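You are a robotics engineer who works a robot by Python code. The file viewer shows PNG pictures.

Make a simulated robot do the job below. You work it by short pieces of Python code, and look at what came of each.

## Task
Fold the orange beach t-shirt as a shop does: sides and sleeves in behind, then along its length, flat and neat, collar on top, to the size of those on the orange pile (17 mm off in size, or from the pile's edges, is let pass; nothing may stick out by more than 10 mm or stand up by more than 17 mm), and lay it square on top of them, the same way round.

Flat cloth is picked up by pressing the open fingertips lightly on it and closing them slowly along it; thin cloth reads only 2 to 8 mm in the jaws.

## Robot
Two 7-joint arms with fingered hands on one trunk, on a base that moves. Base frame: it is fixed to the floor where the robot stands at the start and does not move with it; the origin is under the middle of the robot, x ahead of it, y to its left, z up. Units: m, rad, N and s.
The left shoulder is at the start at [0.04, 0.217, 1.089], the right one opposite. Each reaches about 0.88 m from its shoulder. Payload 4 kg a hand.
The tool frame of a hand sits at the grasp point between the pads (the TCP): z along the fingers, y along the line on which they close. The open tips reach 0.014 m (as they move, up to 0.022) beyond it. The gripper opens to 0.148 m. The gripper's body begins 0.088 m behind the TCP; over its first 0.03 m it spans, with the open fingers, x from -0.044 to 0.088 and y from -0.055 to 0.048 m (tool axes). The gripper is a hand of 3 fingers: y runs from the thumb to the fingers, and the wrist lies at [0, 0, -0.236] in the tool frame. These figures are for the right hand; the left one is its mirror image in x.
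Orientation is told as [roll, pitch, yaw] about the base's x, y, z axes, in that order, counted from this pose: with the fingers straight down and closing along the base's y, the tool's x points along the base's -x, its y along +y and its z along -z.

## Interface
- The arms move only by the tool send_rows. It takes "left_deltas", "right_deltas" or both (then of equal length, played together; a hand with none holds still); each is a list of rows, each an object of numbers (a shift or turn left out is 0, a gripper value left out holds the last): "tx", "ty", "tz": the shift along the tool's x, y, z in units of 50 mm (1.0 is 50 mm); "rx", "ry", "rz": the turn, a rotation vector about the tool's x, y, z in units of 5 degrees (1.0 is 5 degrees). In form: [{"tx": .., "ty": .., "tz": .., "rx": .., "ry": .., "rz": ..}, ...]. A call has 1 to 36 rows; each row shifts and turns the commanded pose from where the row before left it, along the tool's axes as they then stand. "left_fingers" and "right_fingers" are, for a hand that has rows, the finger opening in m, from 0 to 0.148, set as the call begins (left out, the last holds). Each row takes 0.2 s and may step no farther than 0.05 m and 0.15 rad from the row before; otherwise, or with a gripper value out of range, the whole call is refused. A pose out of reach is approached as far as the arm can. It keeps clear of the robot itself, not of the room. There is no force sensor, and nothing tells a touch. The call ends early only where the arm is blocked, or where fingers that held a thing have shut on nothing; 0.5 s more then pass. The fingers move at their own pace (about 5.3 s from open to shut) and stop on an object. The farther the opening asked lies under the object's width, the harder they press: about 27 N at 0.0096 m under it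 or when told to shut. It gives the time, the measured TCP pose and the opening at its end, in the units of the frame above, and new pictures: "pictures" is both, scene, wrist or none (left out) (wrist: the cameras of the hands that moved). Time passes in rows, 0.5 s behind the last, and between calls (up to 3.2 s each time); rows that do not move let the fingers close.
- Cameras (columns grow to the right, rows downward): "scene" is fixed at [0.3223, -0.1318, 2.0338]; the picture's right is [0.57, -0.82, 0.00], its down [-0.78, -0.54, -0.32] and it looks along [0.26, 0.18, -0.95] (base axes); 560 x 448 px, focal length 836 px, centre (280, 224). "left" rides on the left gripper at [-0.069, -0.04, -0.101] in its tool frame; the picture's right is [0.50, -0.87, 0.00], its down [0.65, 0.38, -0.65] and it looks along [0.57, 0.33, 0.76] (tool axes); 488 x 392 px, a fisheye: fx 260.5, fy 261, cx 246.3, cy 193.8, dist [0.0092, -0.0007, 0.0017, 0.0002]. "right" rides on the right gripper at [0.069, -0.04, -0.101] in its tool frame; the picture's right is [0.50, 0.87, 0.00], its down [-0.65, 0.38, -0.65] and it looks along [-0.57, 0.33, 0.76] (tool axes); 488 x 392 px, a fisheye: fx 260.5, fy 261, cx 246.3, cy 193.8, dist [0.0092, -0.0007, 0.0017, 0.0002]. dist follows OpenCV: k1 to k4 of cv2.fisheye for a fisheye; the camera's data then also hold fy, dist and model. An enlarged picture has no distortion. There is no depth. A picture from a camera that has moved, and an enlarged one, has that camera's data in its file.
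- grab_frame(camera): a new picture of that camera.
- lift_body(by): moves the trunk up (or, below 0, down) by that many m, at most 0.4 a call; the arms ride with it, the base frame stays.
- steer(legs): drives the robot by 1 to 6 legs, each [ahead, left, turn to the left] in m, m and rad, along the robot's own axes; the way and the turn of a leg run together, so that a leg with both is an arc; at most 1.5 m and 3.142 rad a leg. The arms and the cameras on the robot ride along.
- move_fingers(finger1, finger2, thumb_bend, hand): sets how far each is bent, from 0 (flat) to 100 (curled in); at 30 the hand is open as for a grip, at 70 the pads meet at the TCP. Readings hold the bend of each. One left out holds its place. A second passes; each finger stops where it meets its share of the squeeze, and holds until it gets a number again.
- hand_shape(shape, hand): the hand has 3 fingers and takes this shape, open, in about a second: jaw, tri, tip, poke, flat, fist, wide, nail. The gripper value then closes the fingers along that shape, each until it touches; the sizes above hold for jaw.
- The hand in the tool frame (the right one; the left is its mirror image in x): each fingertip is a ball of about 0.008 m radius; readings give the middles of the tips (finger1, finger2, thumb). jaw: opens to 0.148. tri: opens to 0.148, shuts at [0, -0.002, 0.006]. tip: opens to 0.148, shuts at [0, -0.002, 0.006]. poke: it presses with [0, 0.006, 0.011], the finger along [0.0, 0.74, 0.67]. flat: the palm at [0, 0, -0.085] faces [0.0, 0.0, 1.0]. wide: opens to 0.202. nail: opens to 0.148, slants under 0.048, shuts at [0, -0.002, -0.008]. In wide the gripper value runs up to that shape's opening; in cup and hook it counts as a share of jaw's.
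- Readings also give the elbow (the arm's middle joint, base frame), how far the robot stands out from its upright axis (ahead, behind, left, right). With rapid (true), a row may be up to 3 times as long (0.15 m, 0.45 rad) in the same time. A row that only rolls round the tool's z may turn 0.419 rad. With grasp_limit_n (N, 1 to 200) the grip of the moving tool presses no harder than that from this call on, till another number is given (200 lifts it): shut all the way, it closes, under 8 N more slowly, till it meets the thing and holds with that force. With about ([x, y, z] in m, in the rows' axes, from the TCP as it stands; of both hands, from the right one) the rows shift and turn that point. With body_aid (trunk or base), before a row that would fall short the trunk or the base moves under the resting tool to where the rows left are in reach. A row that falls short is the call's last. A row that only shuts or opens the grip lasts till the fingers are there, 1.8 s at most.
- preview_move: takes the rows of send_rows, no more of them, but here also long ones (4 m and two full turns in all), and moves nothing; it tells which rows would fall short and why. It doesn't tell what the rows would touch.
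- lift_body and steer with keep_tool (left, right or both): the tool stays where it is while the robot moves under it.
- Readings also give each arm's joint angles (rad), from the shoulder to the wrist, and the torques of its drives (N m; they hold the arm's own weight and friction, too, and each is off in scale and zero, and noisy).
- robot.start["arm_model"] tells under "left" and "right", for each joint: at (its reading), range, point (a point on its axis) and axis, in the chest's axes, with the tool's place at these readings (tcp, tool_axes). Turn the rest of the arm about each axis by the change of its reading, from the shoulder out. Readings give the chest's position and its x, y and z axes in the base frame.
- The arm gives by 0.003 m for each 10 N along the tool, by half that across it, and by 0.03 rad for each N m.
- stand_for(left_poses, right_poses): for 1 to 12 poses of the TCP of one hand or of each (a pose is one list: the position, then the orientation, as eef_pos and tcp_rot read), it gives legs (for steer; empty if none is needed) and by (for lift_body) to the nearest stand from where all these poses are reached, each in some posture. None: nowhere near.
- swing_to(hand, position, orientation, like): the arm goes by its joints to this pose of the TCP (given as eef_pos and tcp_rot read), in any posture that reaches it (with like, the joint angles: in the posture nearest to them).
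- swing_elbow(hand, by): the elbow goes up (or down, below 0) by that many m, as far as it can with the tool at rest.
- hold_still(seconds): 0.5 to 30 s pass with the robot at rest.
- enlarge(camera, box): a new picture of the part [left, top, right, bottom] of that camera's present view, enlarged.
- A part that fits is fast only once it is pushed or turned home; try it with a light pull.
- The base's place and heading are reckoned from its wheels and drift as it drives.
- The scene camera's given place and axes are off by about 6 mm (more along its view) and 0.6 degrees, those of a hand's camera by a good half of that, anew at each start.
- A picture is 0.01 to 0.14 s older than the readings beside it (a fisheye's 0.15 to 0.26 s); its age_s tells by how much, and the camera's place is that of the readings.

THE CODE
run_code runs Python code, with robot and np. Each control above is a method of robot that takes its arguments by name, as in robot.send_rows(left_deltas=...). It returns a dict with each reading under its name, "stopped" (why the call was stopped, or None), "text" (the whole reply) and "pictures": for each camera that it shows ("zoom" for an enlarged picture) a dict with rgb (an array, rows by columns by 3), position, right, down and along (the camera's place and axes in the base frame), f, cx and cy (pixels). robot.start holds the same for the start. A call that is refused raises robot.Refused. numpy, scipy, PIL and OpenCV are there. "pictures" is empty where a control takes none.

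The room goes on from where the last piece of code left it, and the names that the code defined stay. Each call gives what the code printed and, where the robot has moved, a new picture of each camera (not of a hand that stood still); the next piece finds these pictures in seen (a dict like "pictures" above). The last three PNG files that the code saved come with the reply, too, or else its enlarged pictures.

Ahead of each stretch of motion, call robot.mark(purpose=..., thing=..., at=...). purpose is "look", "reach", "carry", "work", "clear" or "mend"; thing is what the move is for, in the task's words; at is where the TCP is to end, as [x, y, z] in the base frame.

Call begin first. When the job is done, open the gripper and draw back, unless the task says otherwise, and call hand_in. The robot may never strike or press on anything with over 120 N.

Request:
begin()

```text
The code runs in /workdir/runs/start0.
time: 0.0
left_eef_pos: [0.5815, 0.2703, 1.0261]
left_tcp_rot: [0.0, 0.0, 0.0]
left_gripper_width: 0.148
left_shape: jaw
left_bend: [30.0, 30.0, 30.0]
left_fingertips: [[-0.0713, 0.0413, 0.0061], [0.0709, 0.0414, 0.0056], [-0.0004, -0.0817, 0.0063]]
left_joint angles: [2.03, 0.592, -1.862, 1.201, -1.915, 2.073, -1.698]
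left_joint torques: [17.55, -0.75, 5.4, -0.74, -0.12, -0.2, 0.13]
left_elbow: [0.33, 0.396, 1.223]
right_eef_pos: [0.394, -0.2217, 1.0461]
right_tcp_rot: [0.0, 0.002, 0.0]
right_gripper_width: 0.148
right_shape: jaw
right_bend: [30.0, 30.0, 30.0]
right_fingertips: [[0.0707, 0.0402, 0.006], [-0.071, 0.0407, 0.0063], [0.0001, -0.0824, 0.0063]]
right_joint angles: [1.885, 0.819, -1.3, 2.021, -2.094, 2.457, 1.925]
right_joint torques: [17.04, -2.17, 3.99, -2.33, 0.41, 0.0, 0.19]
right_elbow: [0.295, -0.463, 1.18]
trunk travel left (down, up): [-0.259, 0.247]
robot x, y, heading: [-0.0028, 0.0026, 0.004]
stands out: [0.68, 0.28, 0.47, 0.53]
chest position: [0.005, -0.0001, 1.0881]
chest axes: [[1.0, 0.0, -0.0046], [0.0, 1.0, 0.0001], [0.0046, -0.0001, 1.0]]
at 0 s; pictures: scene, right, left
```

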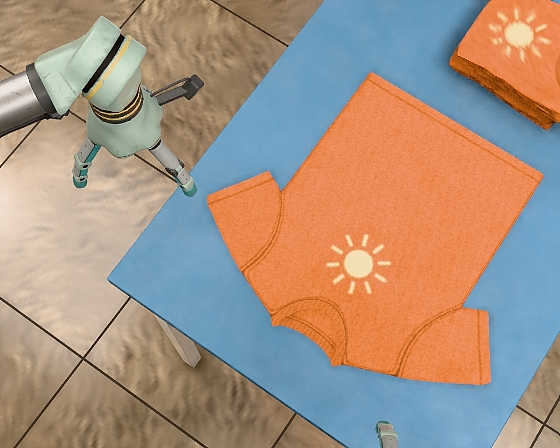

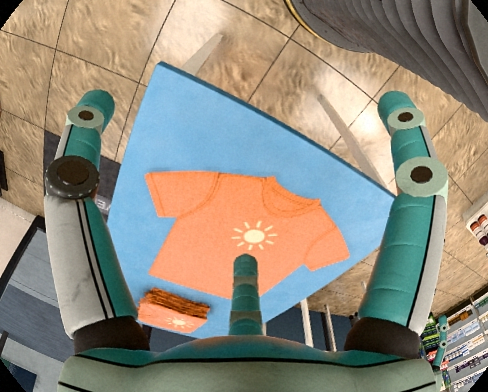

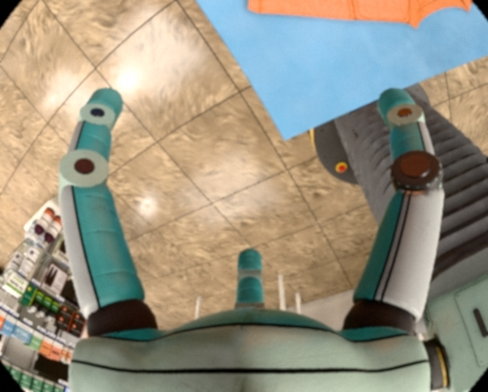

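```python
import numpy as np, cv2
from PIL import Image
s=robot.start
print(s.keys())
for k,v in s['pictures'].items():
    print(k,{a:b for a,b in v.items() if a!='rgb'})
print(s['arm_model'])
r=robot.enlarge(camera='scene',box=[420,0,560,140]); 
Image.fromarray(r['pictures']['zoom']['rgb']).save('a.png')
print({a:b for a,b in r['pictures']['zoom'].items() if a!='rgb'}, r['pictures']['zoom']['rgb'].shape)
r=robot.enlarge(camera='scene',box=[240,220,420,400]); 
Image.fromarray(r['pictures']['zoom']['rgb']).save('b.png')
r=robot.enlarge(camera='right',box=[110,260,240,360]); 
Image.fromarray(r['pictures']['zoom']['rgb']).save('c.png')
```

```text
dict_keys(['stopped', 'text', 'time', 'left_eef_pos', 'left_tcp_rot', 'left_gripper_width', 'left_shape', 'left_bend', 'left_fingertips', 'left_joint angles', 'left_joint torques', 'left_elbow', 'right_eef_pos', 'right_tcp_rot', 'right_gripper_width', 'right_shape', 'right_bend', 'right_fingertips', 'right_joint angles', 'right_joint torques', 'right_elbow', 'trunk travel left (down, up)', 'robot x, y, heading', 'stands out', 'chest position', 'chest axes', 'pictures', 'arm_model'])
scene {'position': array([ 0.3223, -0.1318,  2.0338]), 'right': array([ 0.5741, -0.8188,  0.    ]), 'down': array([-0.7764, -0.5444, -0.3174]), 'along': array([ 0.2599,  0.1822, -0.9483]), 'f': 836.0, 'cx': 280.0, 'cy': 224.0, 'age_s': 0.095}
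right {'position': array([ 0.3255, -0.2614,  1.1464]), 'right': array([-5.001e-01,  8.660e-01,  5.000e-04]), 'down': array([0.6552, 0.3781, 0.654 ]), 'along': array([ 0.5662,  0.3274, -0.7565]), 'f': 260.5, 'cx': 246.3, 'cy': 193.8, 'fy': 261.0, 'dist': array([ 0.0092, -0.0007,  0.0017,  0.0002]), 'model': 'fisheye', 'age_s': 0.189}
left {'position': array([0.6508, 0.2307, 1.1264]), 'right': array([-4.998e-01, -8.661e-01, -7.000e-04]), 'down': array([-0.6559,  0.378 ,  0.6534]), 'along': array([-0.5656,  0.3271, -0.757 ]), 'f': 260.5, 'cx': 246.3, 'cy': 193.8, 'fy': 261.0, 'dist': array([ 0.0092, -0.0007,  0.0017,  0.0002]), 'model': 'fisheye', 'age_s': 0.223}
{'left': {'at': [2.03069, 0.59114, -1.86192, 1.20096, -1.91393, 2.07328, -1.69786], 'range': [[-1.15192, 2.96706], [-0.40143, 2.56563], [-2.56563, 2.56563], [0.03491, 2.51327], [-2.86234, 2.86234], [-2.86234, 2.86234], [-3.00197, 3.00197]], 'point': [[0.035, 0.1465, 0.001], [0.035, 0.2167, 0.001], [0.1163, 0.2777, 0.0417], [0.3243, 0.3963, 0.1363], [0.4126, 0.3725, 0.1574], [0.57, 0.2705, 0.1797], [0.5705, 0.2705, 0.1247]], 'axis': [[0.0, -1.0, 0.0001], [-0.4479, 0.0001, 0.8941], [-0.7424, -0.5573, -0.3719], [0.286, 0.2383, -0.9281], [-0.8332, 0.5401, -0.1181], [-0.1142, 0.8589, 0.4992], [-0.0086, 0.0, 1.0]], 'slides': [False, False, False, False, False, False, False], 'tcp': [0.572, 0.2705, -0.056], 'tool_axes': [[-1.0, -0.0002, -0.0086], [-0.0002, 1.0, 0.0], [0.0086, 0.0, -1.0]]}, 'right': {'at': [1.88513, 0.81856, -1.30114, 2.02109, -2.09405, 2.45777, 1.9244], 'range': [[-1.15192, 2.96706], [-0.40143, 2.56563], [-2.56563, 2.56563], [0.03491, 2.51327], [-2.86234, 2.86234], [-2.86234, 2.86234], [-3.00197, 3.00197]], 'point': [[0.035, -0.1463, 0.001], [0.035, -0.2165, 0.001], [0.1061, -0.2965, 0.0245], [0.2895, -0.4633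, 0.0935], [0.3365, -0.3935, 0.1351], [0.3826, -0.2215, 0.198], [0.383, -0.2215, 0.143]], 'axis': [[0.0, -1.0, 0.0001], [0.3135, -0.0001, -0.9496], [0.6488, -0.7302, 0.2143], [-0.4869, -0.182, 0.8543], [0.2442, 0.9107, 0.3331], [-0.2963, 0.8124, -0.5023], [0.0077, 0.0002, -1.0]], 'slides': [False, False, False, False, False, False, False], 'tcp': [0.3844, -0.2214, -0.0376], 'tool_axes': [[-1.0, -0.0003, -0.0077], [-0.0003, 1.0, 0.0002], [0.0077, 0.0002, -1.0]]}}
{'position': array([ 0.3223, -0.1318,  2.0338]), 'right': array([ 0.5741, -0.8188,  0.    ]), 'down': array([-0.7764, -0.5444, -0.3174]), 'along': array([ 0.2599,  0.1822, -0.9483]), 'f': 2675.1, 'cx': -336.0, 'cy': 716.8, 'age_s': 0.095} (448, 560, 3)
at 0 s; pictures: a.png, b.png, c.png
```

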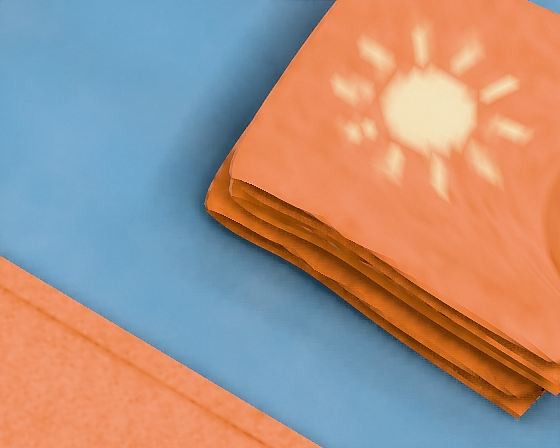

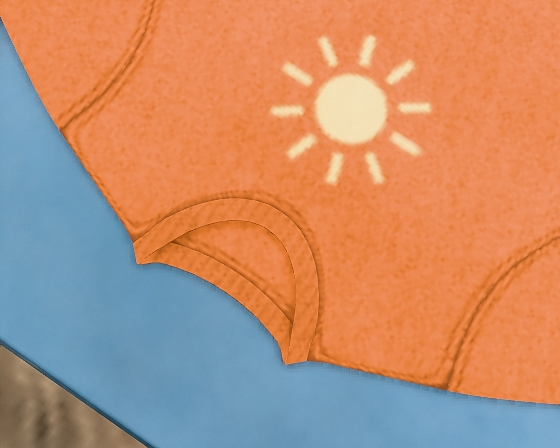

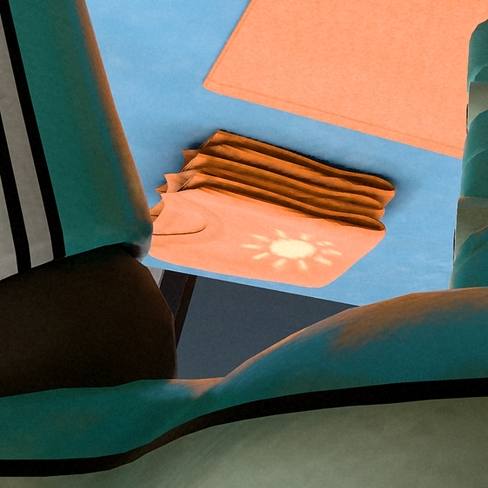

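```python
def ray(p,u,v):
    if p.get('model')=='fisheye':
        K=np.array([[p['f'],0,p['cx']],[0,p['fy'],p['cy']],[0,0,1.]])
        x,y=cv2.fisheye.undistortPoints(np.array([[[u,v]]],float),K,np.array(p['dist'],float))[0,0]
    else:
        x=(u-p['cx'])/p['f'];y=(v-p['cy'])/p['f']
    d=p['along']+x*p['right']+y*p['down']
    return np.array(p['position']),d/np.linalg.norm(d)
def onz(p,u,v,z):
    o,d=ray(p,u,v);return o+d*(z-o[2])/d[2]
def tri(obs):
    A=np.zeros((3,3));b=np.zeros(3);R=[ray(*o) for o in obs]
    for o,d in R:
        M=np.eye(3)-np.outer(d,d);A+=M;b+=M@o
    X=np.linalg.solve(A,b)
    return X,[round(float(np.linalg.norm(np.cross(X-o,d))),4) for o,d in R]
def proj(p,X):
    X=np.asarray(X,float);d=X-p['position']
    x=d@p['right'];y=d@p['down'];z=d@p['along']
    if p.get('model')=='fisheye':
        r=np.hypot(x,y);th=np.arctan2(r,z);k=p['dist']
        td=th*(1+k[0]*th**2+k[1]*th**4+k[2]*th**6+k[3]*th**8)
        return np.stack([p['cx']+p['f']*td*x/r,p['cy']+p['fy']*td*y/r],-1)
    return np.stack([p['cx']+p['f']*x/z,p['cy']+p['f']*y/z],-1)
np.set_printoptions(precision=4,suppress=True,linewidth=150)
S0=s['pictures']['scene'];R0=s['pictures']['right'];L0=s['pictures']['left']
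for n,a,b in [('sun',(358.5,263.5),(254,236)),('hemR',(543,176),(148.5,273)),('slvRtop',(490.5,383.5),(145,175)),('slvRbot',(488,311),(159,217)),('slvLtop',(207,197),(349,259)),('slvLbot',(270,171),(311,271)),('tcorner',(107,279),(396,198)),('sunpile',(519,35),(179,322.5))]:
    print(n,tri([(S0,*a),(R0,*b)]))
print(tri([(S0,107,279),(L0,285,140)]))
def ortho(p,z,x0,x1,y0,y1,res=0.001):
    xs=np.arange(x1,x0,-res);ys=np.arange(y1,y0,-res)
    G=np.stack(list(np.meshgrid(xs,ys,indexing='ij'))+[np.full((len(xs),len(ys)),z)],-1)
    uv=proj(p,G).astype(np.float32)
    return cv2.remap(p['rgb'],uv[...,0],uv[...,1],cv2.INTER_CUBIC)
```

```text
sun (array([ 0.6821, -0.0321,  0.7917]), [0.0038, 0.0038])
hemR (array([ 0.9714, -0.1934,  0.7904]), [0.0027, 0.0027])
slvRtop (array([ 0.6356, -0.2868,  0.8001]), [0.0013, 0.0013])
slvRbot (array([ 0.7284, -0.2307,  0.7963]), [0.0004, 0.0004])
slvLtop (array([0.6385, 0.2223, 0.7965]), [0.0074, 0.0074])
slvLbot (array([0.7291, 0.1681, 0.7943]), [0.0041, 0.0041])
tcorner (array([0.4669, 0.3041, 0.6795]), [0.0196, 0.0196])
sunpile (array([ 1.1383, -0.0395,  0.8434]), [0.0047, 0.0047])
(array([0.4416, 0.2814, 0.7568]), [0.0029, 0.0029])
at 0 s; pictures: none, as the robot has not moved
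```

```python
def grid(img,x0,x1,y0,y1,res=0.001,step=0.05):
    img=img.copy()
    for x in np.arange(np.ceil(x0/step)*step,x1,step):
        r=int(round((x1-x)/res)); cv2.line(img,(0,r),(img.shape[1],r),(255,255,255),1); cv2.putText(img,'%.2f'%x,(0,r-2),0,0.4,(0,0,0),1)
    for y in np.arange(np.ceil(y0/step)*step,y1,step):
        c=int(round((y1-y)/res)); cv2.line(img,(c,0),(c,img.shape[0]),(255,255,255),1); cv2.putText(img,'%.2f'%y,(c+1,10),0,0.4,(0,0,0),1)
    return img
def omap(p,z,box,res=0.001,step=0.05,name='a.png'):
    o=ortho(p,z,*box,res); g=grid(o,*box,res,step)
    Image.fromarray(cv2.addWeighted(o,0.6,g,0.4,0)).save(name)
    return o
B=(0.35,1.3,-0.45,0.4)
omap(S0,0.79,B,name='a.png');omap(R0,0.79,B,name='b.png');
r=robot.enlarge(camera='right',box=[125,280,225,350]); RZ=r['pictures']['zoom']
Image.fromarray(RZ['rgb']).save('c.png')
```

```text
at 0 s; pictures: a.png, b.png, c.png
```

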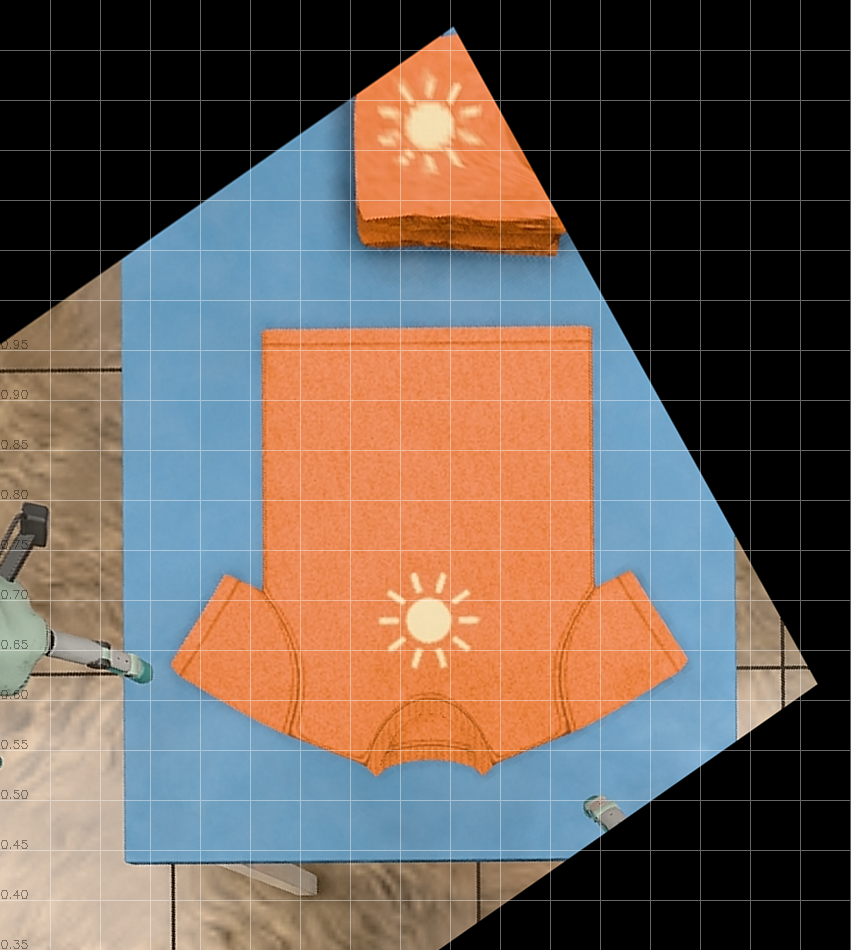

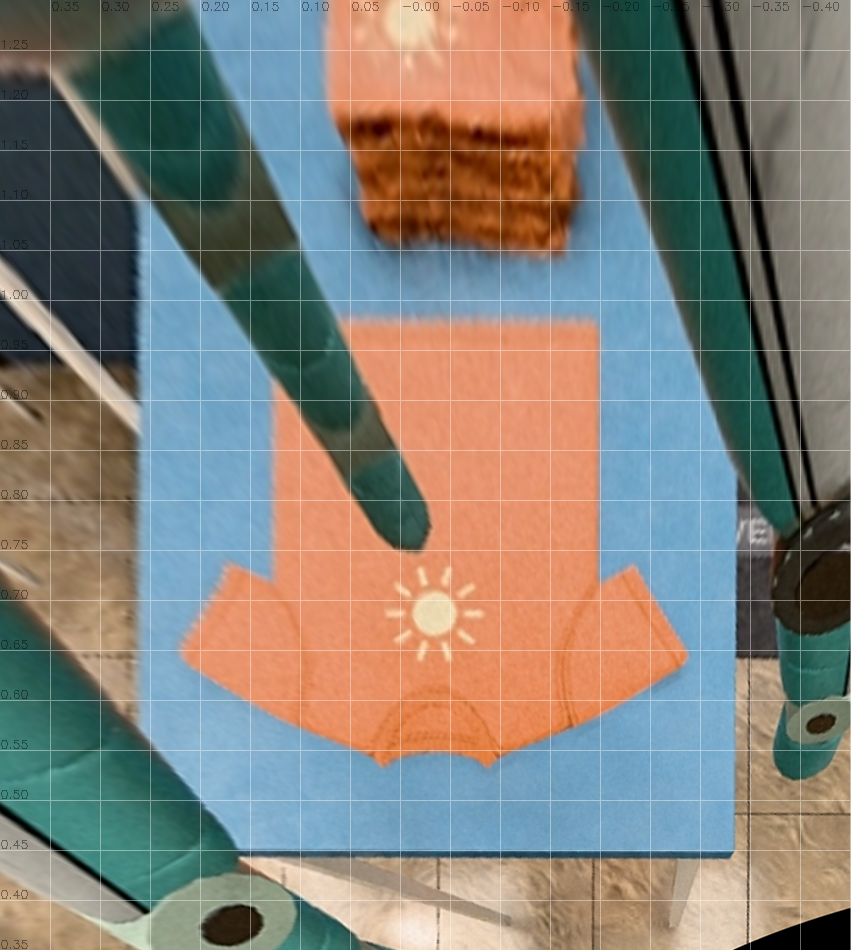

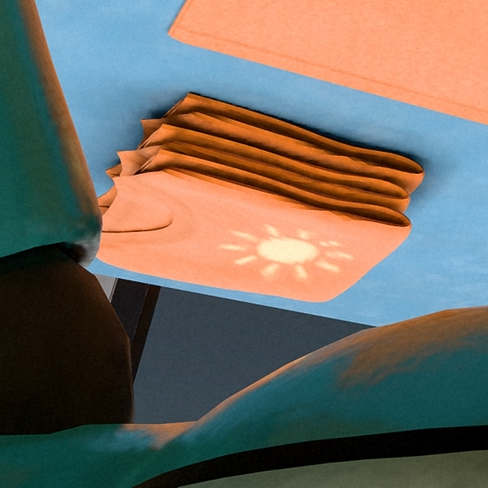

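```python
import os
print(os.cpu_count())
B2=(-0.6,2.4,-1.6,1.6)
a=ortho(R0,0,*B2,0.004);b=ortho(L0,0,*B2,0.004)
a=cv2.addWeighted(a,.7,grid(a,*B2,0.004,0.25),.3,0);b=cv2.addWeighted(b,.7,grid(b,*B2,0.004,0.25),.3,0)
Image.fromarray(np.hstack([a,b])).save('a.png')
z1=robot.enlarge(camera='right',box=[245,160,335,232])['pictures']['zoom']['rgb']
z2=robot.enlarge(camera='right',box=[280,270,420,380])['pictures']['zoom']['rgb']
z3=robot.enlarge(camera='right',box=[0,100,140,330])['pictures']['zoom']['rgb']
Image.fromarray(np.hstack([z1,z2,z3])).save('b.png')
z1=robot.enlarge(camera='left',box=[290,60,488,280])['pictures']['zoom']['rgb']
z2=robot.enlarge(camera='right',box=[270,0,488,150])['pictures']['zoom']['rgb']
z3=robot.enlarge(camera='left',box=[340,0,488,60])['pictures']['zoom']['rgb']
Image.fromarray(np.hstack([z1,z2,z3])).save('c.png')
```

```text
2
at 0 s; pictures: a.png, b.png, c.png
```

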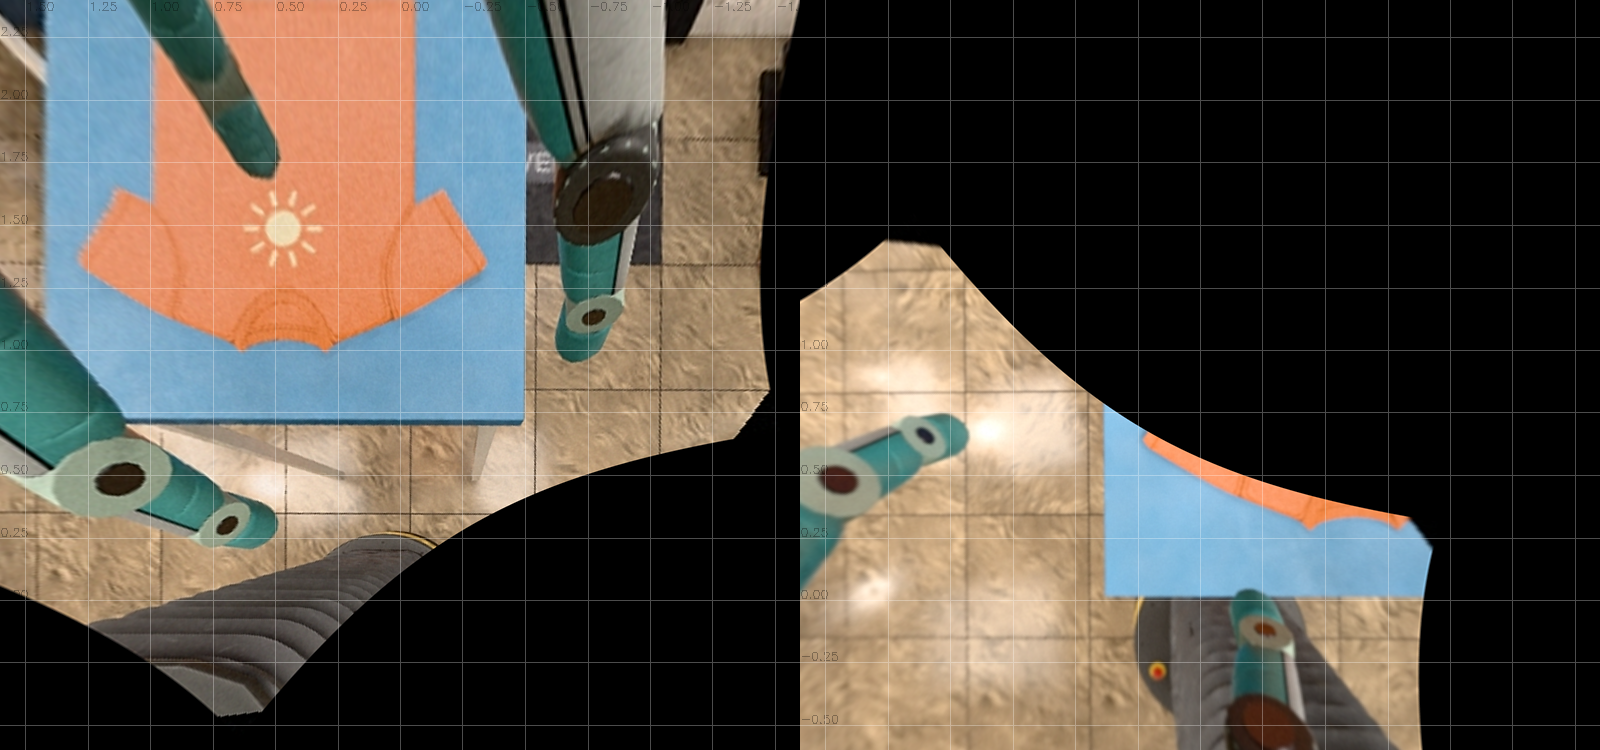

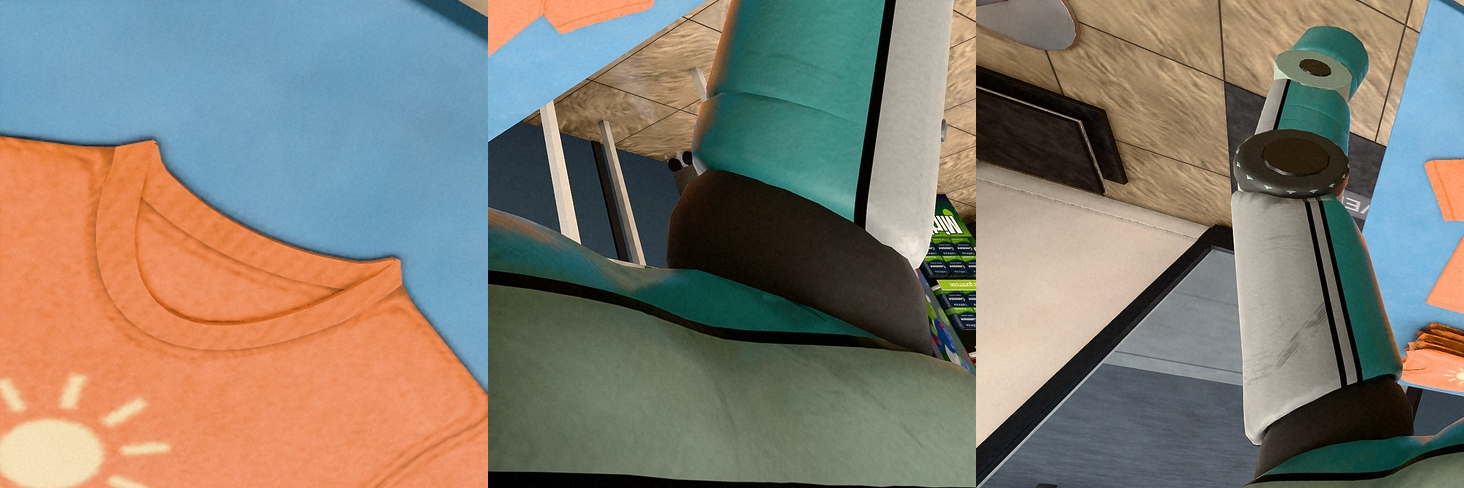

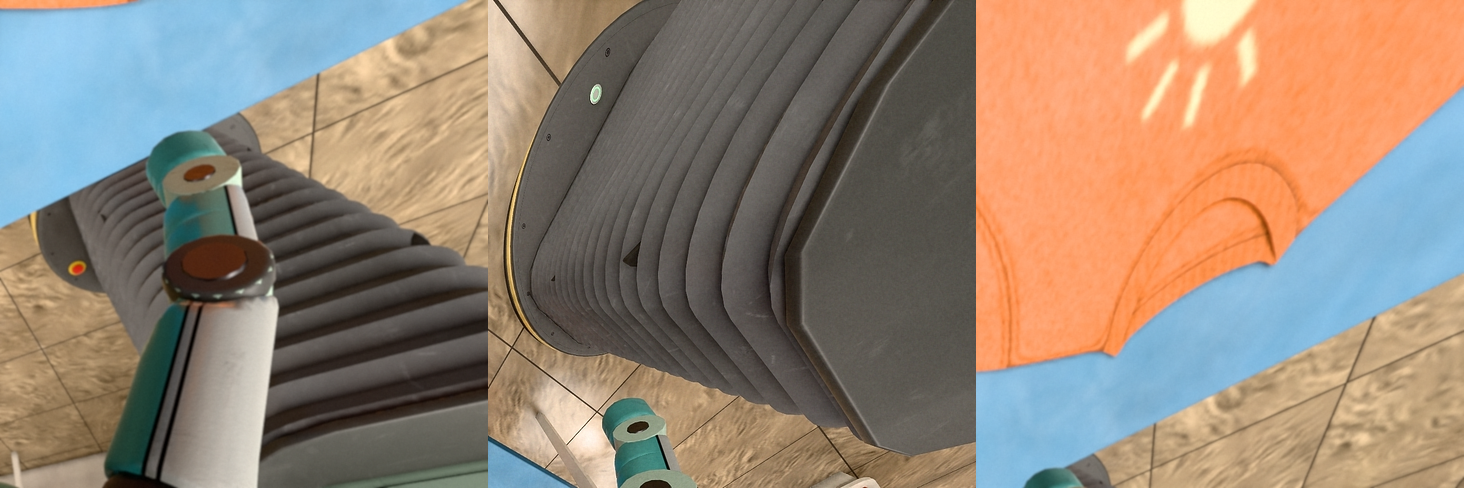

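```python
B2=(-1.2,1.8,-1.8,0.8)
ims=[]
for p in (S0,R0,L0):
    a=ortho(p,0,*B2,0.005); ims.append(cv2.addWeighted(a,.7,grid(a,*B2,0.005,0.25),.3,0))
Image.fromarray(np.hstack(ims)).save('a.png')
omap(RZ,0.843,(1.0,1.3,-0.25,0.1),0.0005,0.02,'b.png')
SZ=robot.enlarge(camera='scene',box=[420,0,560,140])['pictures']['zoom']
omap(SZ,0.843,(1.0,1.3,-0.25,0.1),0.0005,0.02,'c.png')
for pose in ([[0.56,-0.12,0.80,0,0,3.14]],):
    print(robot.stand_for(left_poses=[[0.57,-0.118,0.80,0,0,3.14],[0.57,0.06,0.80,0,0,3.14]],right_poses=[[0.95,-0.118,0.80,0,0,3.14],[0.95,0.06,0.80,0,0,3.14]])['text'])
```

```text
legs: [[0.75, -0.525, 0.0], [0.0, 0.0, 1.571]]
by: -0.2
at 0 s; pictures: scene, a.png, b.png, c.png
```

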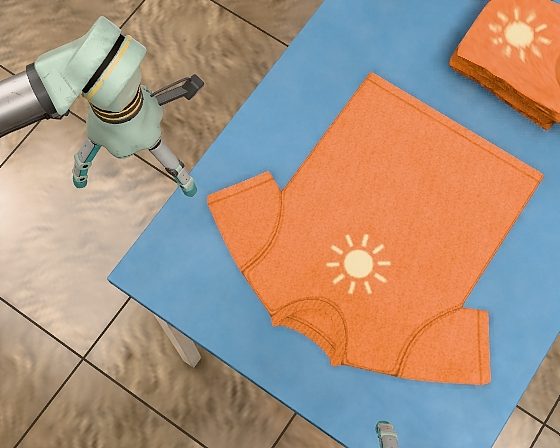

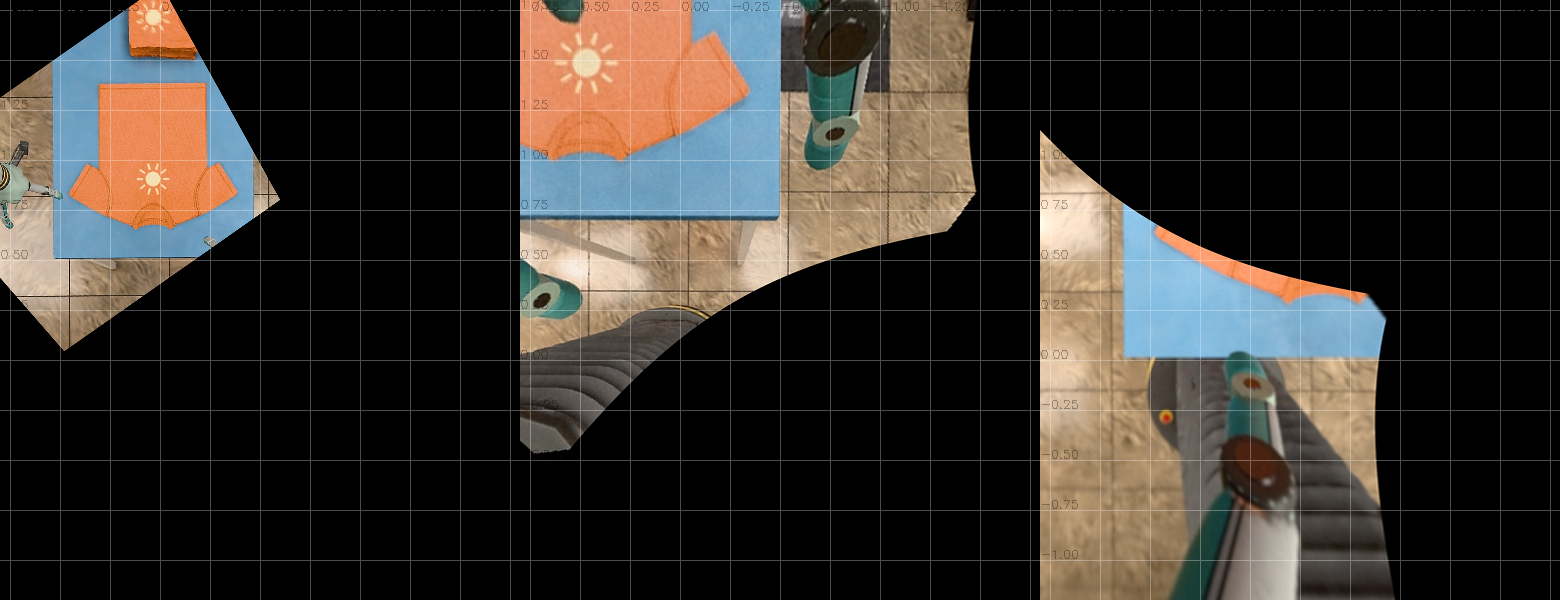

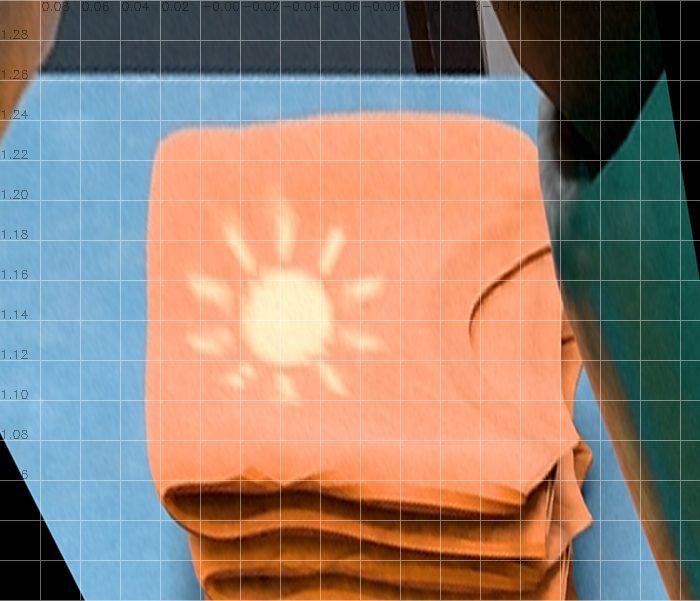

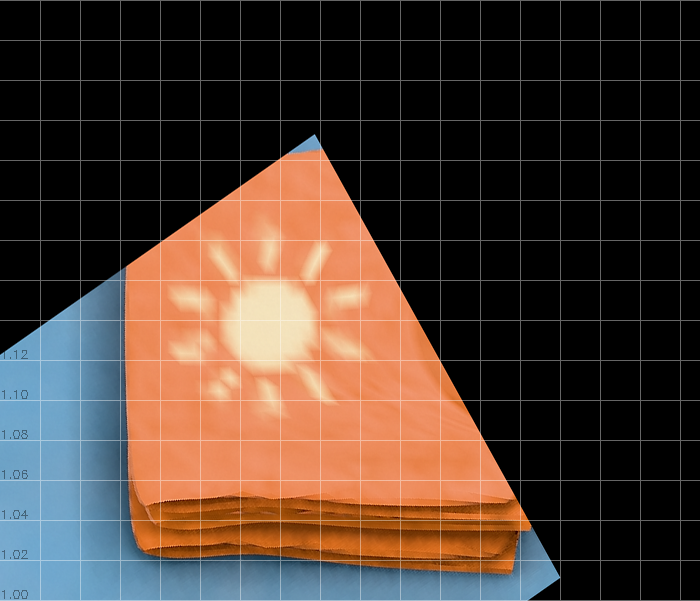

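```python
from scipy.spatial.transform import Rotation as Rot
from scipy.optimize import least_squares
AM=s['arm_model']
D0=np.diag([-1.,1,-1])
def Rtool(rpy): return Rot.from_euler('xyz',rpy).as_matrix()@D0
def rpy_of(R): return Rot.from_matrix(R@D0).as_euler('xyz')
def fk(h,q):
    m=AM[h];R=np.eye(3);t=np.zeros(3);pts=[]
    for i in range(7):
        a=np.array(m['axis'][i]);a/=np.linalg.norm(a);p=np.array(m['point'][i])
        pts.append(R@p+t)
        Ri=Rot.from_rotvec(a*(q[i]-m['at'][i])).as_matrix()
        t=R@(p-Ri@p)+t;R=R@Ri
    return R@np.array(m['tcp'])+t,R@np.array(m['tool_axes']).T,pts
def ik(h,p,R,q0,w=0.003):
    rg=np.array(AM[h]['range']);q0=np.clip(q0,rg[:,0]+.051,rg[:,1]-.051)
    def f(q):
        a,b,_=fk(h,q)
        return np.r_[(a-p),0.3*Rot.from_matrix(b@R.T).as_rotvec(),w*(q-q0)]
    r=least_squares(f,q0,bounds=(rg[:,0]+.05,rg[:,1]-.05))
    return r.x,np.linalg.norm(r.fun[:6])
def Rz(a): return Rot.from_euler('z',a,degrees=True).as_matrix()
def Ry(a): return Rot.from_euler('y',a,degrees=True).as_matrix()
def Rx(a): return Rot.from_euler('x',a,degrees=True).as_matrix()
for h,sg in (('left',1),('right',-1)):
  for yaw in (90,-90):
    q=np.array(s[h+'_joint angles'])
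    for k in range(1,7): q,e=ik(h,np.array([0.48,0.2*sg,-0.1]),Rz(yaw*k/6)@D0,q)
    print(h,yaw)
    for f,z,t in [(0.48,0.80,0),(0.66,0.80,0),(0.66,0.80,15),(0.62,1.0,15),(0.6,1.17,15),(0.6,1.17,30),(0.45,1.0,30),(0.32,0.81,40),(0.32,0.81,0)]:
        q,e=ik(h,np.array([f,0.2*sg,z-1.088]),Ry(-t)@Rz(yaw)@D0,q)
        print('  ',f,z,t,q.round(2),round(e,4),(fk(h,q)[2][3]+[0,0,1.088]).round(2))
```

```text
left 90
   0.48 0.8 0 [ 1.44  0.72 -1.56  1.82 -2.27  1.85  0.52] 0.0 [0.33 0.43 1.05]
   0.66 0.8 0 [ 1.48  0.27 -1.57  0.68 -2.17  1.8  -0.15] 0.0003 [0.39 0.28 1.06]
   0.66 0.8 15 [ 1.41  0.48 -1.47  1.19 -2.37  1.61  0.25] 0.0001 [0.37 0.36 1.04]
   0.62 1.0 15 [ 1.79  0.54 -1.5   1.35 -2.26  1.97  0.16] 0.0 [0.35 0.38 1.16]
   0.6 1.17 15 [ 2.13  0.41 -1.61  1.03 -2.18  2.24 -0.17] 0.0001 [0.33 0.34 1.27]
   0.6 1.17 30 [ 2.06  0.57 -1.45  1.42 -2.31  2.07  0.15] 0.0 [0.32 0.39 1.25]
   0.45 1.0 30 [ 1.77  0.85 -1.36  2.33 -2.46  2.09  0.74] 0.0001 [0.29 0.47 1.15]
   0.32 0.81 40 [ 1.95  0.4  -2.52  2.46 -2.81  1.38  1.93] 0.1134 [0.36 0.34 1.2 ]
   0.32 0.81 0 [ 2.04  0.68 -2.38  2.44 -2.02  1.14  1.35] 0.0001 [0.31 0.43 1.21]
left -90
   0.48 0.8 0 [ 1.65  0.69 -1.87  1.82 -2.03  1.57 -2.49] 0.0 [0.33 0.43 1.11]
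   0.66 0.8 0 [ 1.7   0.31 -2.15  0.97 -1.58  1.38 -2.95] 0.0256 [0.39 0.31 1.12]
   0.66 0.8 15 [ 1.72  0.41 -2.13  1.19 -1.74  1.14 -2.69] 0.0001 [0.38 0.34 1.13]
   0.62 1.0 15 [ 2.11  0.47 -2.11  1.35 -1.64  1.47 -2.82] 0.0 [0.33 0.36 1.25]
   0.6 1.17 15 [ 2.38  0.42 -2.12  1.25 -1.57  1.71 -2.95] 0.0312 [0.28 0.34 1.33]
   0.6 1.17 30 [ 2.41  0.51 -2.07  1.42 -1.68  1.53 -2.8 ] 0.0 [0.27 0.37 1.33]
   0.45 1.0 30 [ 2.3   0.8  -2.04  2.33 -2.11  1.47 -2.05] 0.0001 [0.25 0.46 1.26]
   0.32 0.81 40 [ 1.95  0.4  -2.52  2.46 -2.81  1.38 -1.21] 0.1134 [0.36 0.34 1.2 ]
   0.32 0.81 0 [ 2.04  0.68 -2.38  2.44 -2.02  1.14 -1.79] 0.0001 [0.31 0.43 1.21]
right 90
   0.48 0.8 0 [ 1.49  0.72 -1.63  1.82 -2.21  1.78  0.55] 0.0 [ 0.33 -0.43  1.06]
   0.66 0.8 0 [ 1.5   0.26 -1.64  0.67 -2.09  1.77 -0.14] 0.0003 [ 0.39 -0.28  1.06]
   0.66 0.8 15 [ 1.44  0.48 -1.54  1.19 -2.3   1.56  0.28] 0.0001 [ 0.37 -0.36  1.05]
   0.62 1.0 15 [ 1.82  0.54 -1.56  1.35 -2.2   1.92  0.19] 0.0 [ 0.35 -0.38  1.17]
   0.6 1.17 15 [ 2.15  0.41 -1.66  1.03 -2.11  2.2  -0.15] 0.0001 [ 0.33 -0.33  1.28]
   0.6 1.17 30 [ 2.09  0.57 -1.5   1.42 -2.25  2.01  0.18] 0.0001 [ 0.31 -0.39  1.25]
   0.45 1.0 30 [ 1.82  0.85 -1.43  2.33 -2.41  2.02  0.78] 0.0001 [ 0.29 -0.47  1.16]
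   0.32 0.81 40 [ 1.95  0.4  -2.52  2.46 -2.81  1.38  1.93] 0.1134 [ 0.36 -0.34  1.2 ]
   0.32 0.81 0 [ 2.04  0.68 -2.38  2.44 -2.02  1.14  1.35] 0.0001 [ 0.31 -0.43  1.21]
right -90
   0.48 0.8 0 [ 1.09  0.62 -0.95  1.65 -2.81  2.49  2.95] 0.0491 [ 0.32 -0.41  0.96]
   0.66 0.8 0 [ 1.33  0.22 -1.02  0.68 -2.81  2.08  2.79] 0.0002 [ 0.39 -0.27  1.02]
   0.66 0.8 15 [ 1.22  0.37 -0.95  1.03 -2.81  1.94  2.95] 0.0272 [ 0.37 -0.32  0.99]
   0.62 1.0 15 [ 1.56  0.48 -1.06  1.32 -2.81  2.41  2.95] 0.0058 [ 0.37 -0.36  1.1 ]
   0.6 1.17 15 [ 1.97  0.39 -1.24  1.03 -2.72  2.6   2.72] 0.0001 [ 0.35 -0.33  1.24]
   0.6 1.17 30 [ 1.86  0.5  -1.06  1.39 -2.81  2.48  2.95] 0.0056 [ 0.35 -0.37  1.2 ]
   0.45 1.0 30 [ 1.35  0.82 -0.68  2.14 -2.81  2.7   2.95] 0.086 [ 0.3  -0.47  1.06]
   0.32 0.81 40 [-0.15  0.67  0.16  2.46 -2.81  1.77  2.95] 0.1419 [ 0.02 -0.45  0.8 ]
   0.32 0.81 0 [ 0.75  0.86 -0.58  2.26 -2.81  2.76  2.95] 0.0915 [ 0.23 -0.48  0.92]
at 0 s; pictures: none, as the robot has not moved
```

```python
def leg_to(cur,goal):
    dth=goal[2]-cur[2]; d=np.array(goal[:2])-np.array(cur[:2]); a=cur[2]+dth/2
    v=np.array([[np.cos(a),np.sin(a)],[-np.sin(a),np.cos(a)]])@d
    if abs(dth)>1e-6: v*= (dth/2)/np.sin(dth/2)
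    return [float(v[0]),float(v[1]),float(dth)]
robot.mark(purpose='reach',thing='orange beach t-shirt',at=[0.57,-0.12,1.03])
l1=leg_to(s['robot x, y, heading'],[0.15,-0.60,np.pi/4]);print(l1)
r=robot.steer(legs=[l1]);print(r['text'])
cur=r['robot x, y, heading']
if r['stopped'] is None and np.hypot(cur[0]-0.15,cur[1]+0.60)<0.04:
    r=robot.steer(legs=[leg_to(cur,[0.76,-0.61,np.pi/2])]);print(r['text'])
last=r
```

```text
[-0.09301486392653378, -0.6309537322474112, 0.7813981633974483]
time: 4.0
left_eef_pos: [0.3935, -0.0048, 1.0262]
left_tcp_rot: [0.0, 0.002, 0.757]
left_gripper_width: 0.148
left_shape: jaw
left_bend: [30.0, 30.0, 30.0]
left_fingertips: [[-0.0713, 0.0413, 0.0061], [0.0709, 0.0414, 0.0056], [-0.0004, -0.0817, 0.0063]]
left_joint angles: [2.03, 0.59, -1.862, 1.201, -1.913, 2.073, -1.7]
left_joint torques: [17.8, -1.58, 5.45, -0.91, -0.06, -0.16, 0.12]
left_elbow: [0.124, -0.086, 1.223]
right_eef_pos: [0.5951, -0.4913, 1.0459]
right_tcp_rot: [0.002, 0.002, 0.758]
right_gripper_width: 0.148
right_shape: jaw
right_bend: [30.0, 30.0, 30.0]
right_fingertips: [[0.0707, 0.0402, 0.006], [-0.071, 0.0407, 0.0063], [0.0001, -0.0824, 0.0063]]
right_joint angles: [1.885, 0.819, -1.3, 2.021, -2.093, 2.457, 1.925]
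right_joint torques: [16.77, -1.76, 4.01, -2.58, 0.35, -0.04, 0.18]
right_elbow: [0.689, -0.734, 1.18]
trunk travel left (down, up): [-0.259, 0.247]
robot x, y, heading: [0.154, -0.5994, 0.759]
stands out: [0.68, 0.28, 0.47, 0.54]
chest position: [0.1605, -0.5975, 1.0881]
chest axes: [[0.7265, 0.6871, -0.0044], [-0.6871, 0.7265, 0.0006], [0.0037, 0.0026, 1.0]]
time: 8.0
left_eef_pos: [0.5117, -0.0236, 1.0257]
left_tcp_rot: [0.002, 0.002, 1.532]
left_gripper_width: 0.148
left_shape: jaw
left_bend: [30.0, 30.0, 30.0]
left_fingertips: [[-0.0713, 0.0413, 0.0061], [0.0709, 0.0414, 0.0056], [-0.0004, -0.0817, 0.0063]]
left_joint angles: [2.03, 0.59, -1.862, 1.199, -1.913, 2.073, -1.7]
left_joint torques: [18.33, -1.12, 6.14, -0.49, -0.06, -0.21, 0.28]
left_elbow: [0.376, -0.27, 1.223]
right_eef_pos: [0.9961, -0.2301, 1.0456]
right_tcp_rot: [0.002, 0.003, 1.533]
right_gripper_width: 0.148
right_shape: jaw
right_bend: [30.0, 30.0, 30.0]
right_fingertips: [[0.0707, 0.0402, 0.006], [-0.071, 0.0407, 0.0063], [0.0001, -0.0824, 0.0063]]
right_joint angles: [1.885, 0.819, -1.302, 2.021, -2.094, 2.457, 1.925]
right_joint torques: [16.72, -1.58, 4.22, -1.87, 0.41, 0.01, 0.24]
right_elbow: [1.233, -0.339, 1.18]
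trunk travel left (down, up): [-0.259, 0.247]
robot x, y, heading: [0.7606, -0.6161, 1.526]
stands out: [0.68, 0.28, 0.47, 0.54]
chest position: [0.7598, -0.6102, 1.0881]
chest axes: [[0.0385, 0.9992, -0.0049], [-0.9993, 0.0385, 0.0006], [0.0008, 0.0048, 1.0]]
at 8 s; pictures: scene, right, left
```

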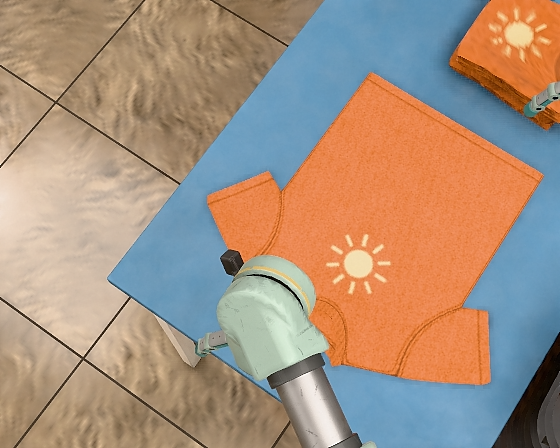

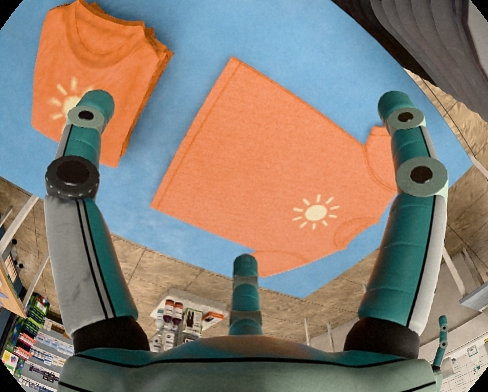

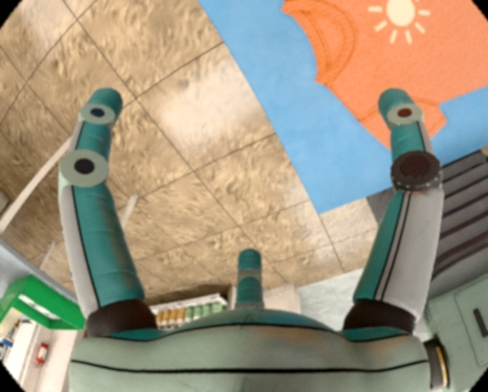

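```python
R1=seen['right'];L1=seen['left'];S1=seen['scene']
omap(R1,0.79,B,name='a.png');omap(L1,0.79,B,name='b.png')
RZ1=robot.enlarge(camera='right',box=[10,0,190,180])['pictures']['zoom']
omap(RZ1,0.843,(1.0,1.3,-0.25,0.1),0.0005,0.02,'c.png')
print({a:b for a,b in R1.items() if a!='rgb'})
```

```text
{'position': array([ 1.0334, -0.3   ,  1.1461]), 'right': array([-0.8848, -0.4661,  0.0012]), 'down': array([-0.3528,  0.6713,  0.6519]), 'along': array([-0.3046,  0.5763, -0.7583]), 'f': 260.5, 'cx': 246.3, 'cy': 193.8, 'fy': 261.0, 'dist': array([ 0.0092, -0.0007,  0.0017,  0.0002]), 'model': 'fisheye', 'age_s': 0.195}
at 8 s; pictures: a.png, b.png, c.png
```

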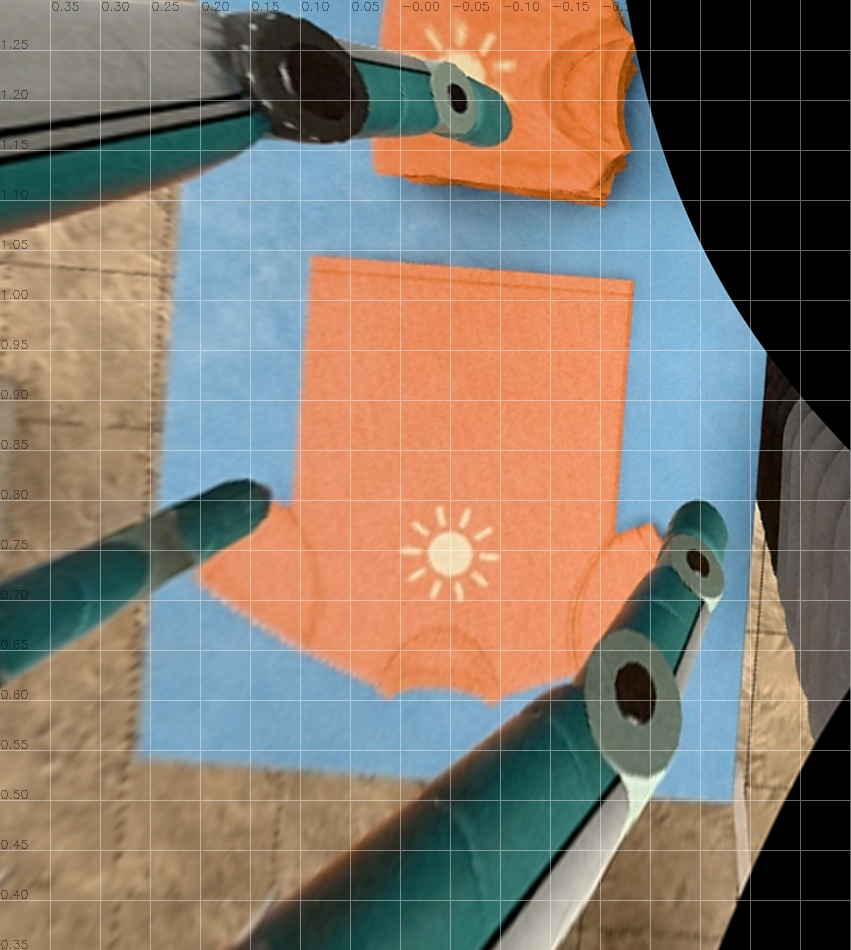

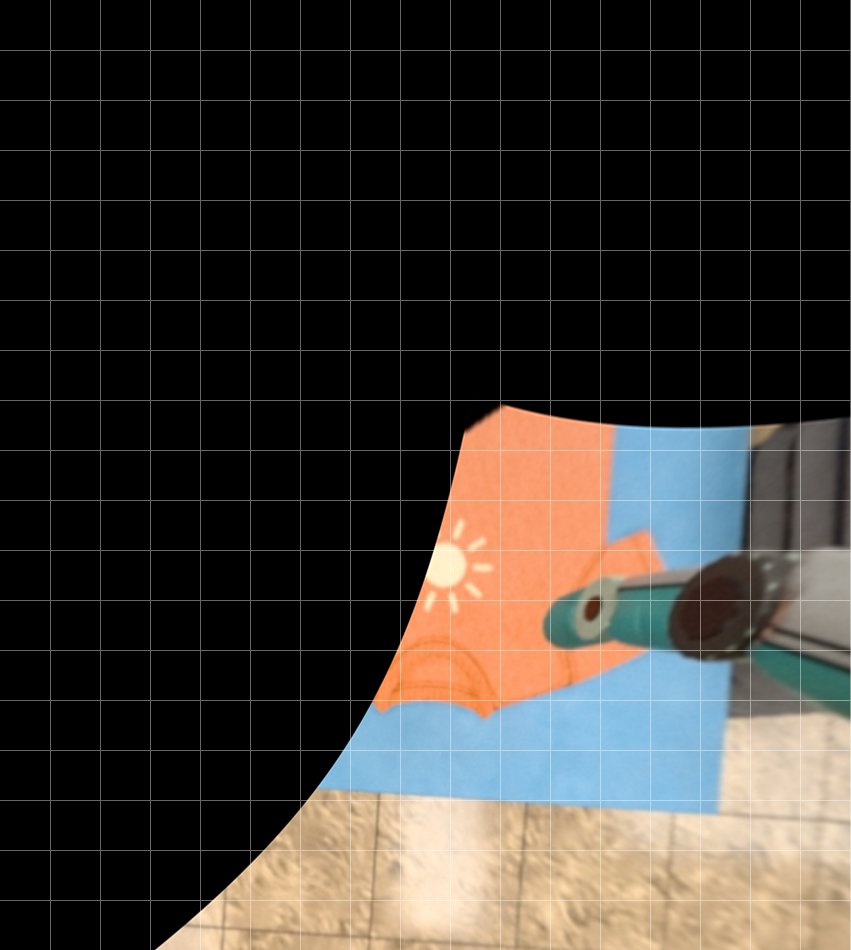

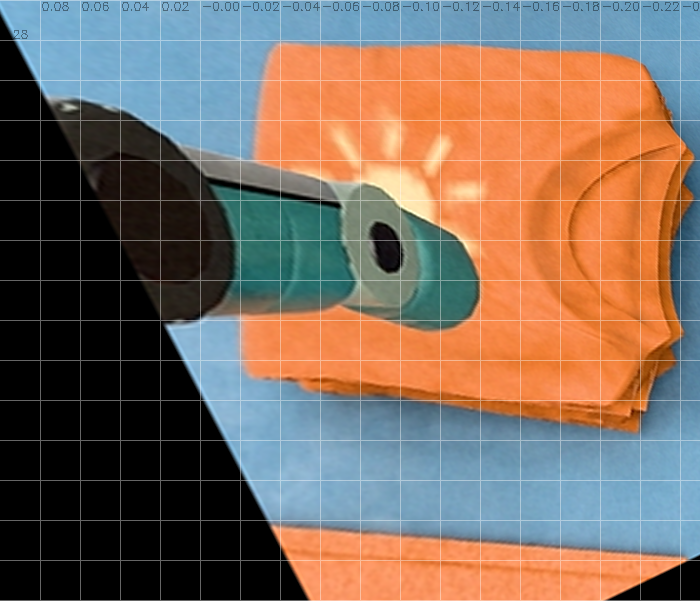

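```python
def pk(p,z,box,res,d):
    return {k:proj(p,[box[1]-r*res,box[3]-c*res,z]) for k,(c,r) in d.items()}
OBS=[]  # (cam kind, stand, pic, dict of pixels, sigma px)
OBS.append(('scene',0,S0,pk(S0,.79,B,.001,dict(hemL=(262,330),hemR=(592,326),apL=(263,591),apR=(595,588),sbL=(226,574),sbR=(631,570),stL=(171,664),stR=(688,661),cL=(376,775),cR=(485,775),sun=(429,620),tL=(125,862))),0.7))
OBS.append(('right',0,R0,pk(R0,.79,B,.001,dict(hemR=(599,322),apR=(598,581),apL=(273,580),sbL=(229,564),sbR=(634,565),stL=(180,654),stR=(689,657),cL=(383,768),cR=(490,768),sun=(435,613),tR=(734,851))),0.7))
OBS.append(('left',0,L0,{'tL':np.array([285,140.])},1.5))
OBS.append(('right',1,R1,pk(R1,.79,B,.001,dict(hemL=(312,256),hemR=(634,281),apL=(292,504),apR=(616,531),sbR=(654,522),stL=(196,577),cL=(388,699),cR=(491,706),sun=(450,553),tL=(134,758),tR=(733,803))),0.7))
OBS.append(('left',1,L1,pk(L1,.79,B,.001,dict(sun=(445,565),cL=(383,713),cR=(485,718),apR=(606,544),sbR=(647,530),tR=(718,813))),1.0))
def standT(st):
    return Rot.from_euler('z',st[2]).as_matrix(),np.array([st[0],st[1],0])
def corr(p,dl,st):
    q=dict(p);C=np.stack([p['right'],p['down'],p['along']],1)
    u,_,vt=np.linalg.svd(C);C=u@vt
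    pos=p['position']+C@dl[:3];C=C@Rot.from_rotvec(dl[3:]).as_matrix()
    R,t=standT(st);pos=R@pos+t;C=R@C
    q.update(position=pos,right=C[:,0],down=C[:,1],along=C[:,2]);return q
def BA(OBS,zprior=None):
    names=sorted({k for o in OBS for k in o[3]});ns=max(o[1] for o in OBS)
    x0=np.r_[np.zeros(18+3*ns),0.785,np.concatenate([[onz(o[2],*o[3][n],.785)[:2] for o in OBS if n in o[3]][0] for n in names])]
    def un(x):
        dl=dict(scene=x[:6],right=x[6:12],left=x[12:18]);sts=[np.zeros(3)]+[x[18+3*i:21+3*i] for i in range(ns)]
        z=x[18+3*ns];P=x[19+3*ns:].reshape(-1,2)
        return dl,sts,z,{n:np.r_[P[i],z-(0.002 if n[0]=='t' else 0)] for i,n in enumerate(names)}
    def f(x):
        dl,sts,z,P=un(x);res=[]
        for k,st,p,d,sg in OBS:
            q=corr(p,dl[k],sts[st]);res+= [((proj(q,np.array([P[n] for n in d]))-np.array(list(d.values())))/sg).ravel()]
        res+=[dl['scene']/np.array([.004,.004,.008,.007,.007,.007])]+[dl[h]/np.array([.0022,.0022,.0035,.004,.004,.004]) for h in('right','left')]
        if zprior: res+=[np.array([(z-zprior[0])/zprior[1]])]
        return np.concatenate(res)
    r=least_squares(f,x0,loss='soft_l1',f_scale=2)
    cov=np.linalg.inv(r.jac.T@r.jac);print('rms',np.sqrt(np.mean(r.fun**2)),'sd z',np.sqrt(cov[18+3*ns,18+3*ns]))
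    return un(r.x)
DL,STS,ZC,PT=BA(OBS)
print(DL,STS,ZC);print(PT)
R_,t_=standT(STS[1]);print('robot in W',R_@np.r_[last['robot x, y, heading'][:2],0]+t_,np.degrees(STS[1][2]+1.532))
```

```text
rms 0.7577925396060204 sd z 0.003317002837341749
{'scene': array([ 0.0022, -0.0021,  0.0079,  0.003 ,  0.0031,  0.0065]), 'right': array([-0.0004, -0.0013,  0.0001,  0.0048,  0.005 , -0.0014]), 'left': array([-0.0006,  0.0014, -0.001 , -0.0027, -0.0037,  0.0008])} [array([0., 0., 0.]), array([-0.0506, -0.0354,  0.0743])] 0.7787239197418404
{'apL': array([0.7234, 0.1376, 0.7787]), 'apR': array([ 0.7236, -0.1956,  0.7787]), 'cL': array([0.5343, 0.0245, 0.7787]), 'cR': array([ 0.535 , -0.0838,  0.7787]), 'hemL': array([0.9834, 0.1366, 0.7787]), 'hemR': array([ 0.9841, -0.1947,  0.7787]), 'sbL': array([0.7385, 0.1756, 0.7787]), 'sbR': array([ 0.7394, -0.233 ,  0.7787]), 'stL': array([0.648 , 0.2301, 0.7787]), 'stR': array([ 0.6479, -0.2889,  0.7787]), 'sun': array([ 0.6909, -0.029 ,  0.7787]), 'tL': array([0.451 , 0.279 , 0.7767]), 'tR': array([ 0.4514, -0.3368,  0.7767])}
robot in W [ 0.7536 -0.5933  0.    ] 92.03681259846357
at 8 s; pictures: none, as the robot has not moved
```

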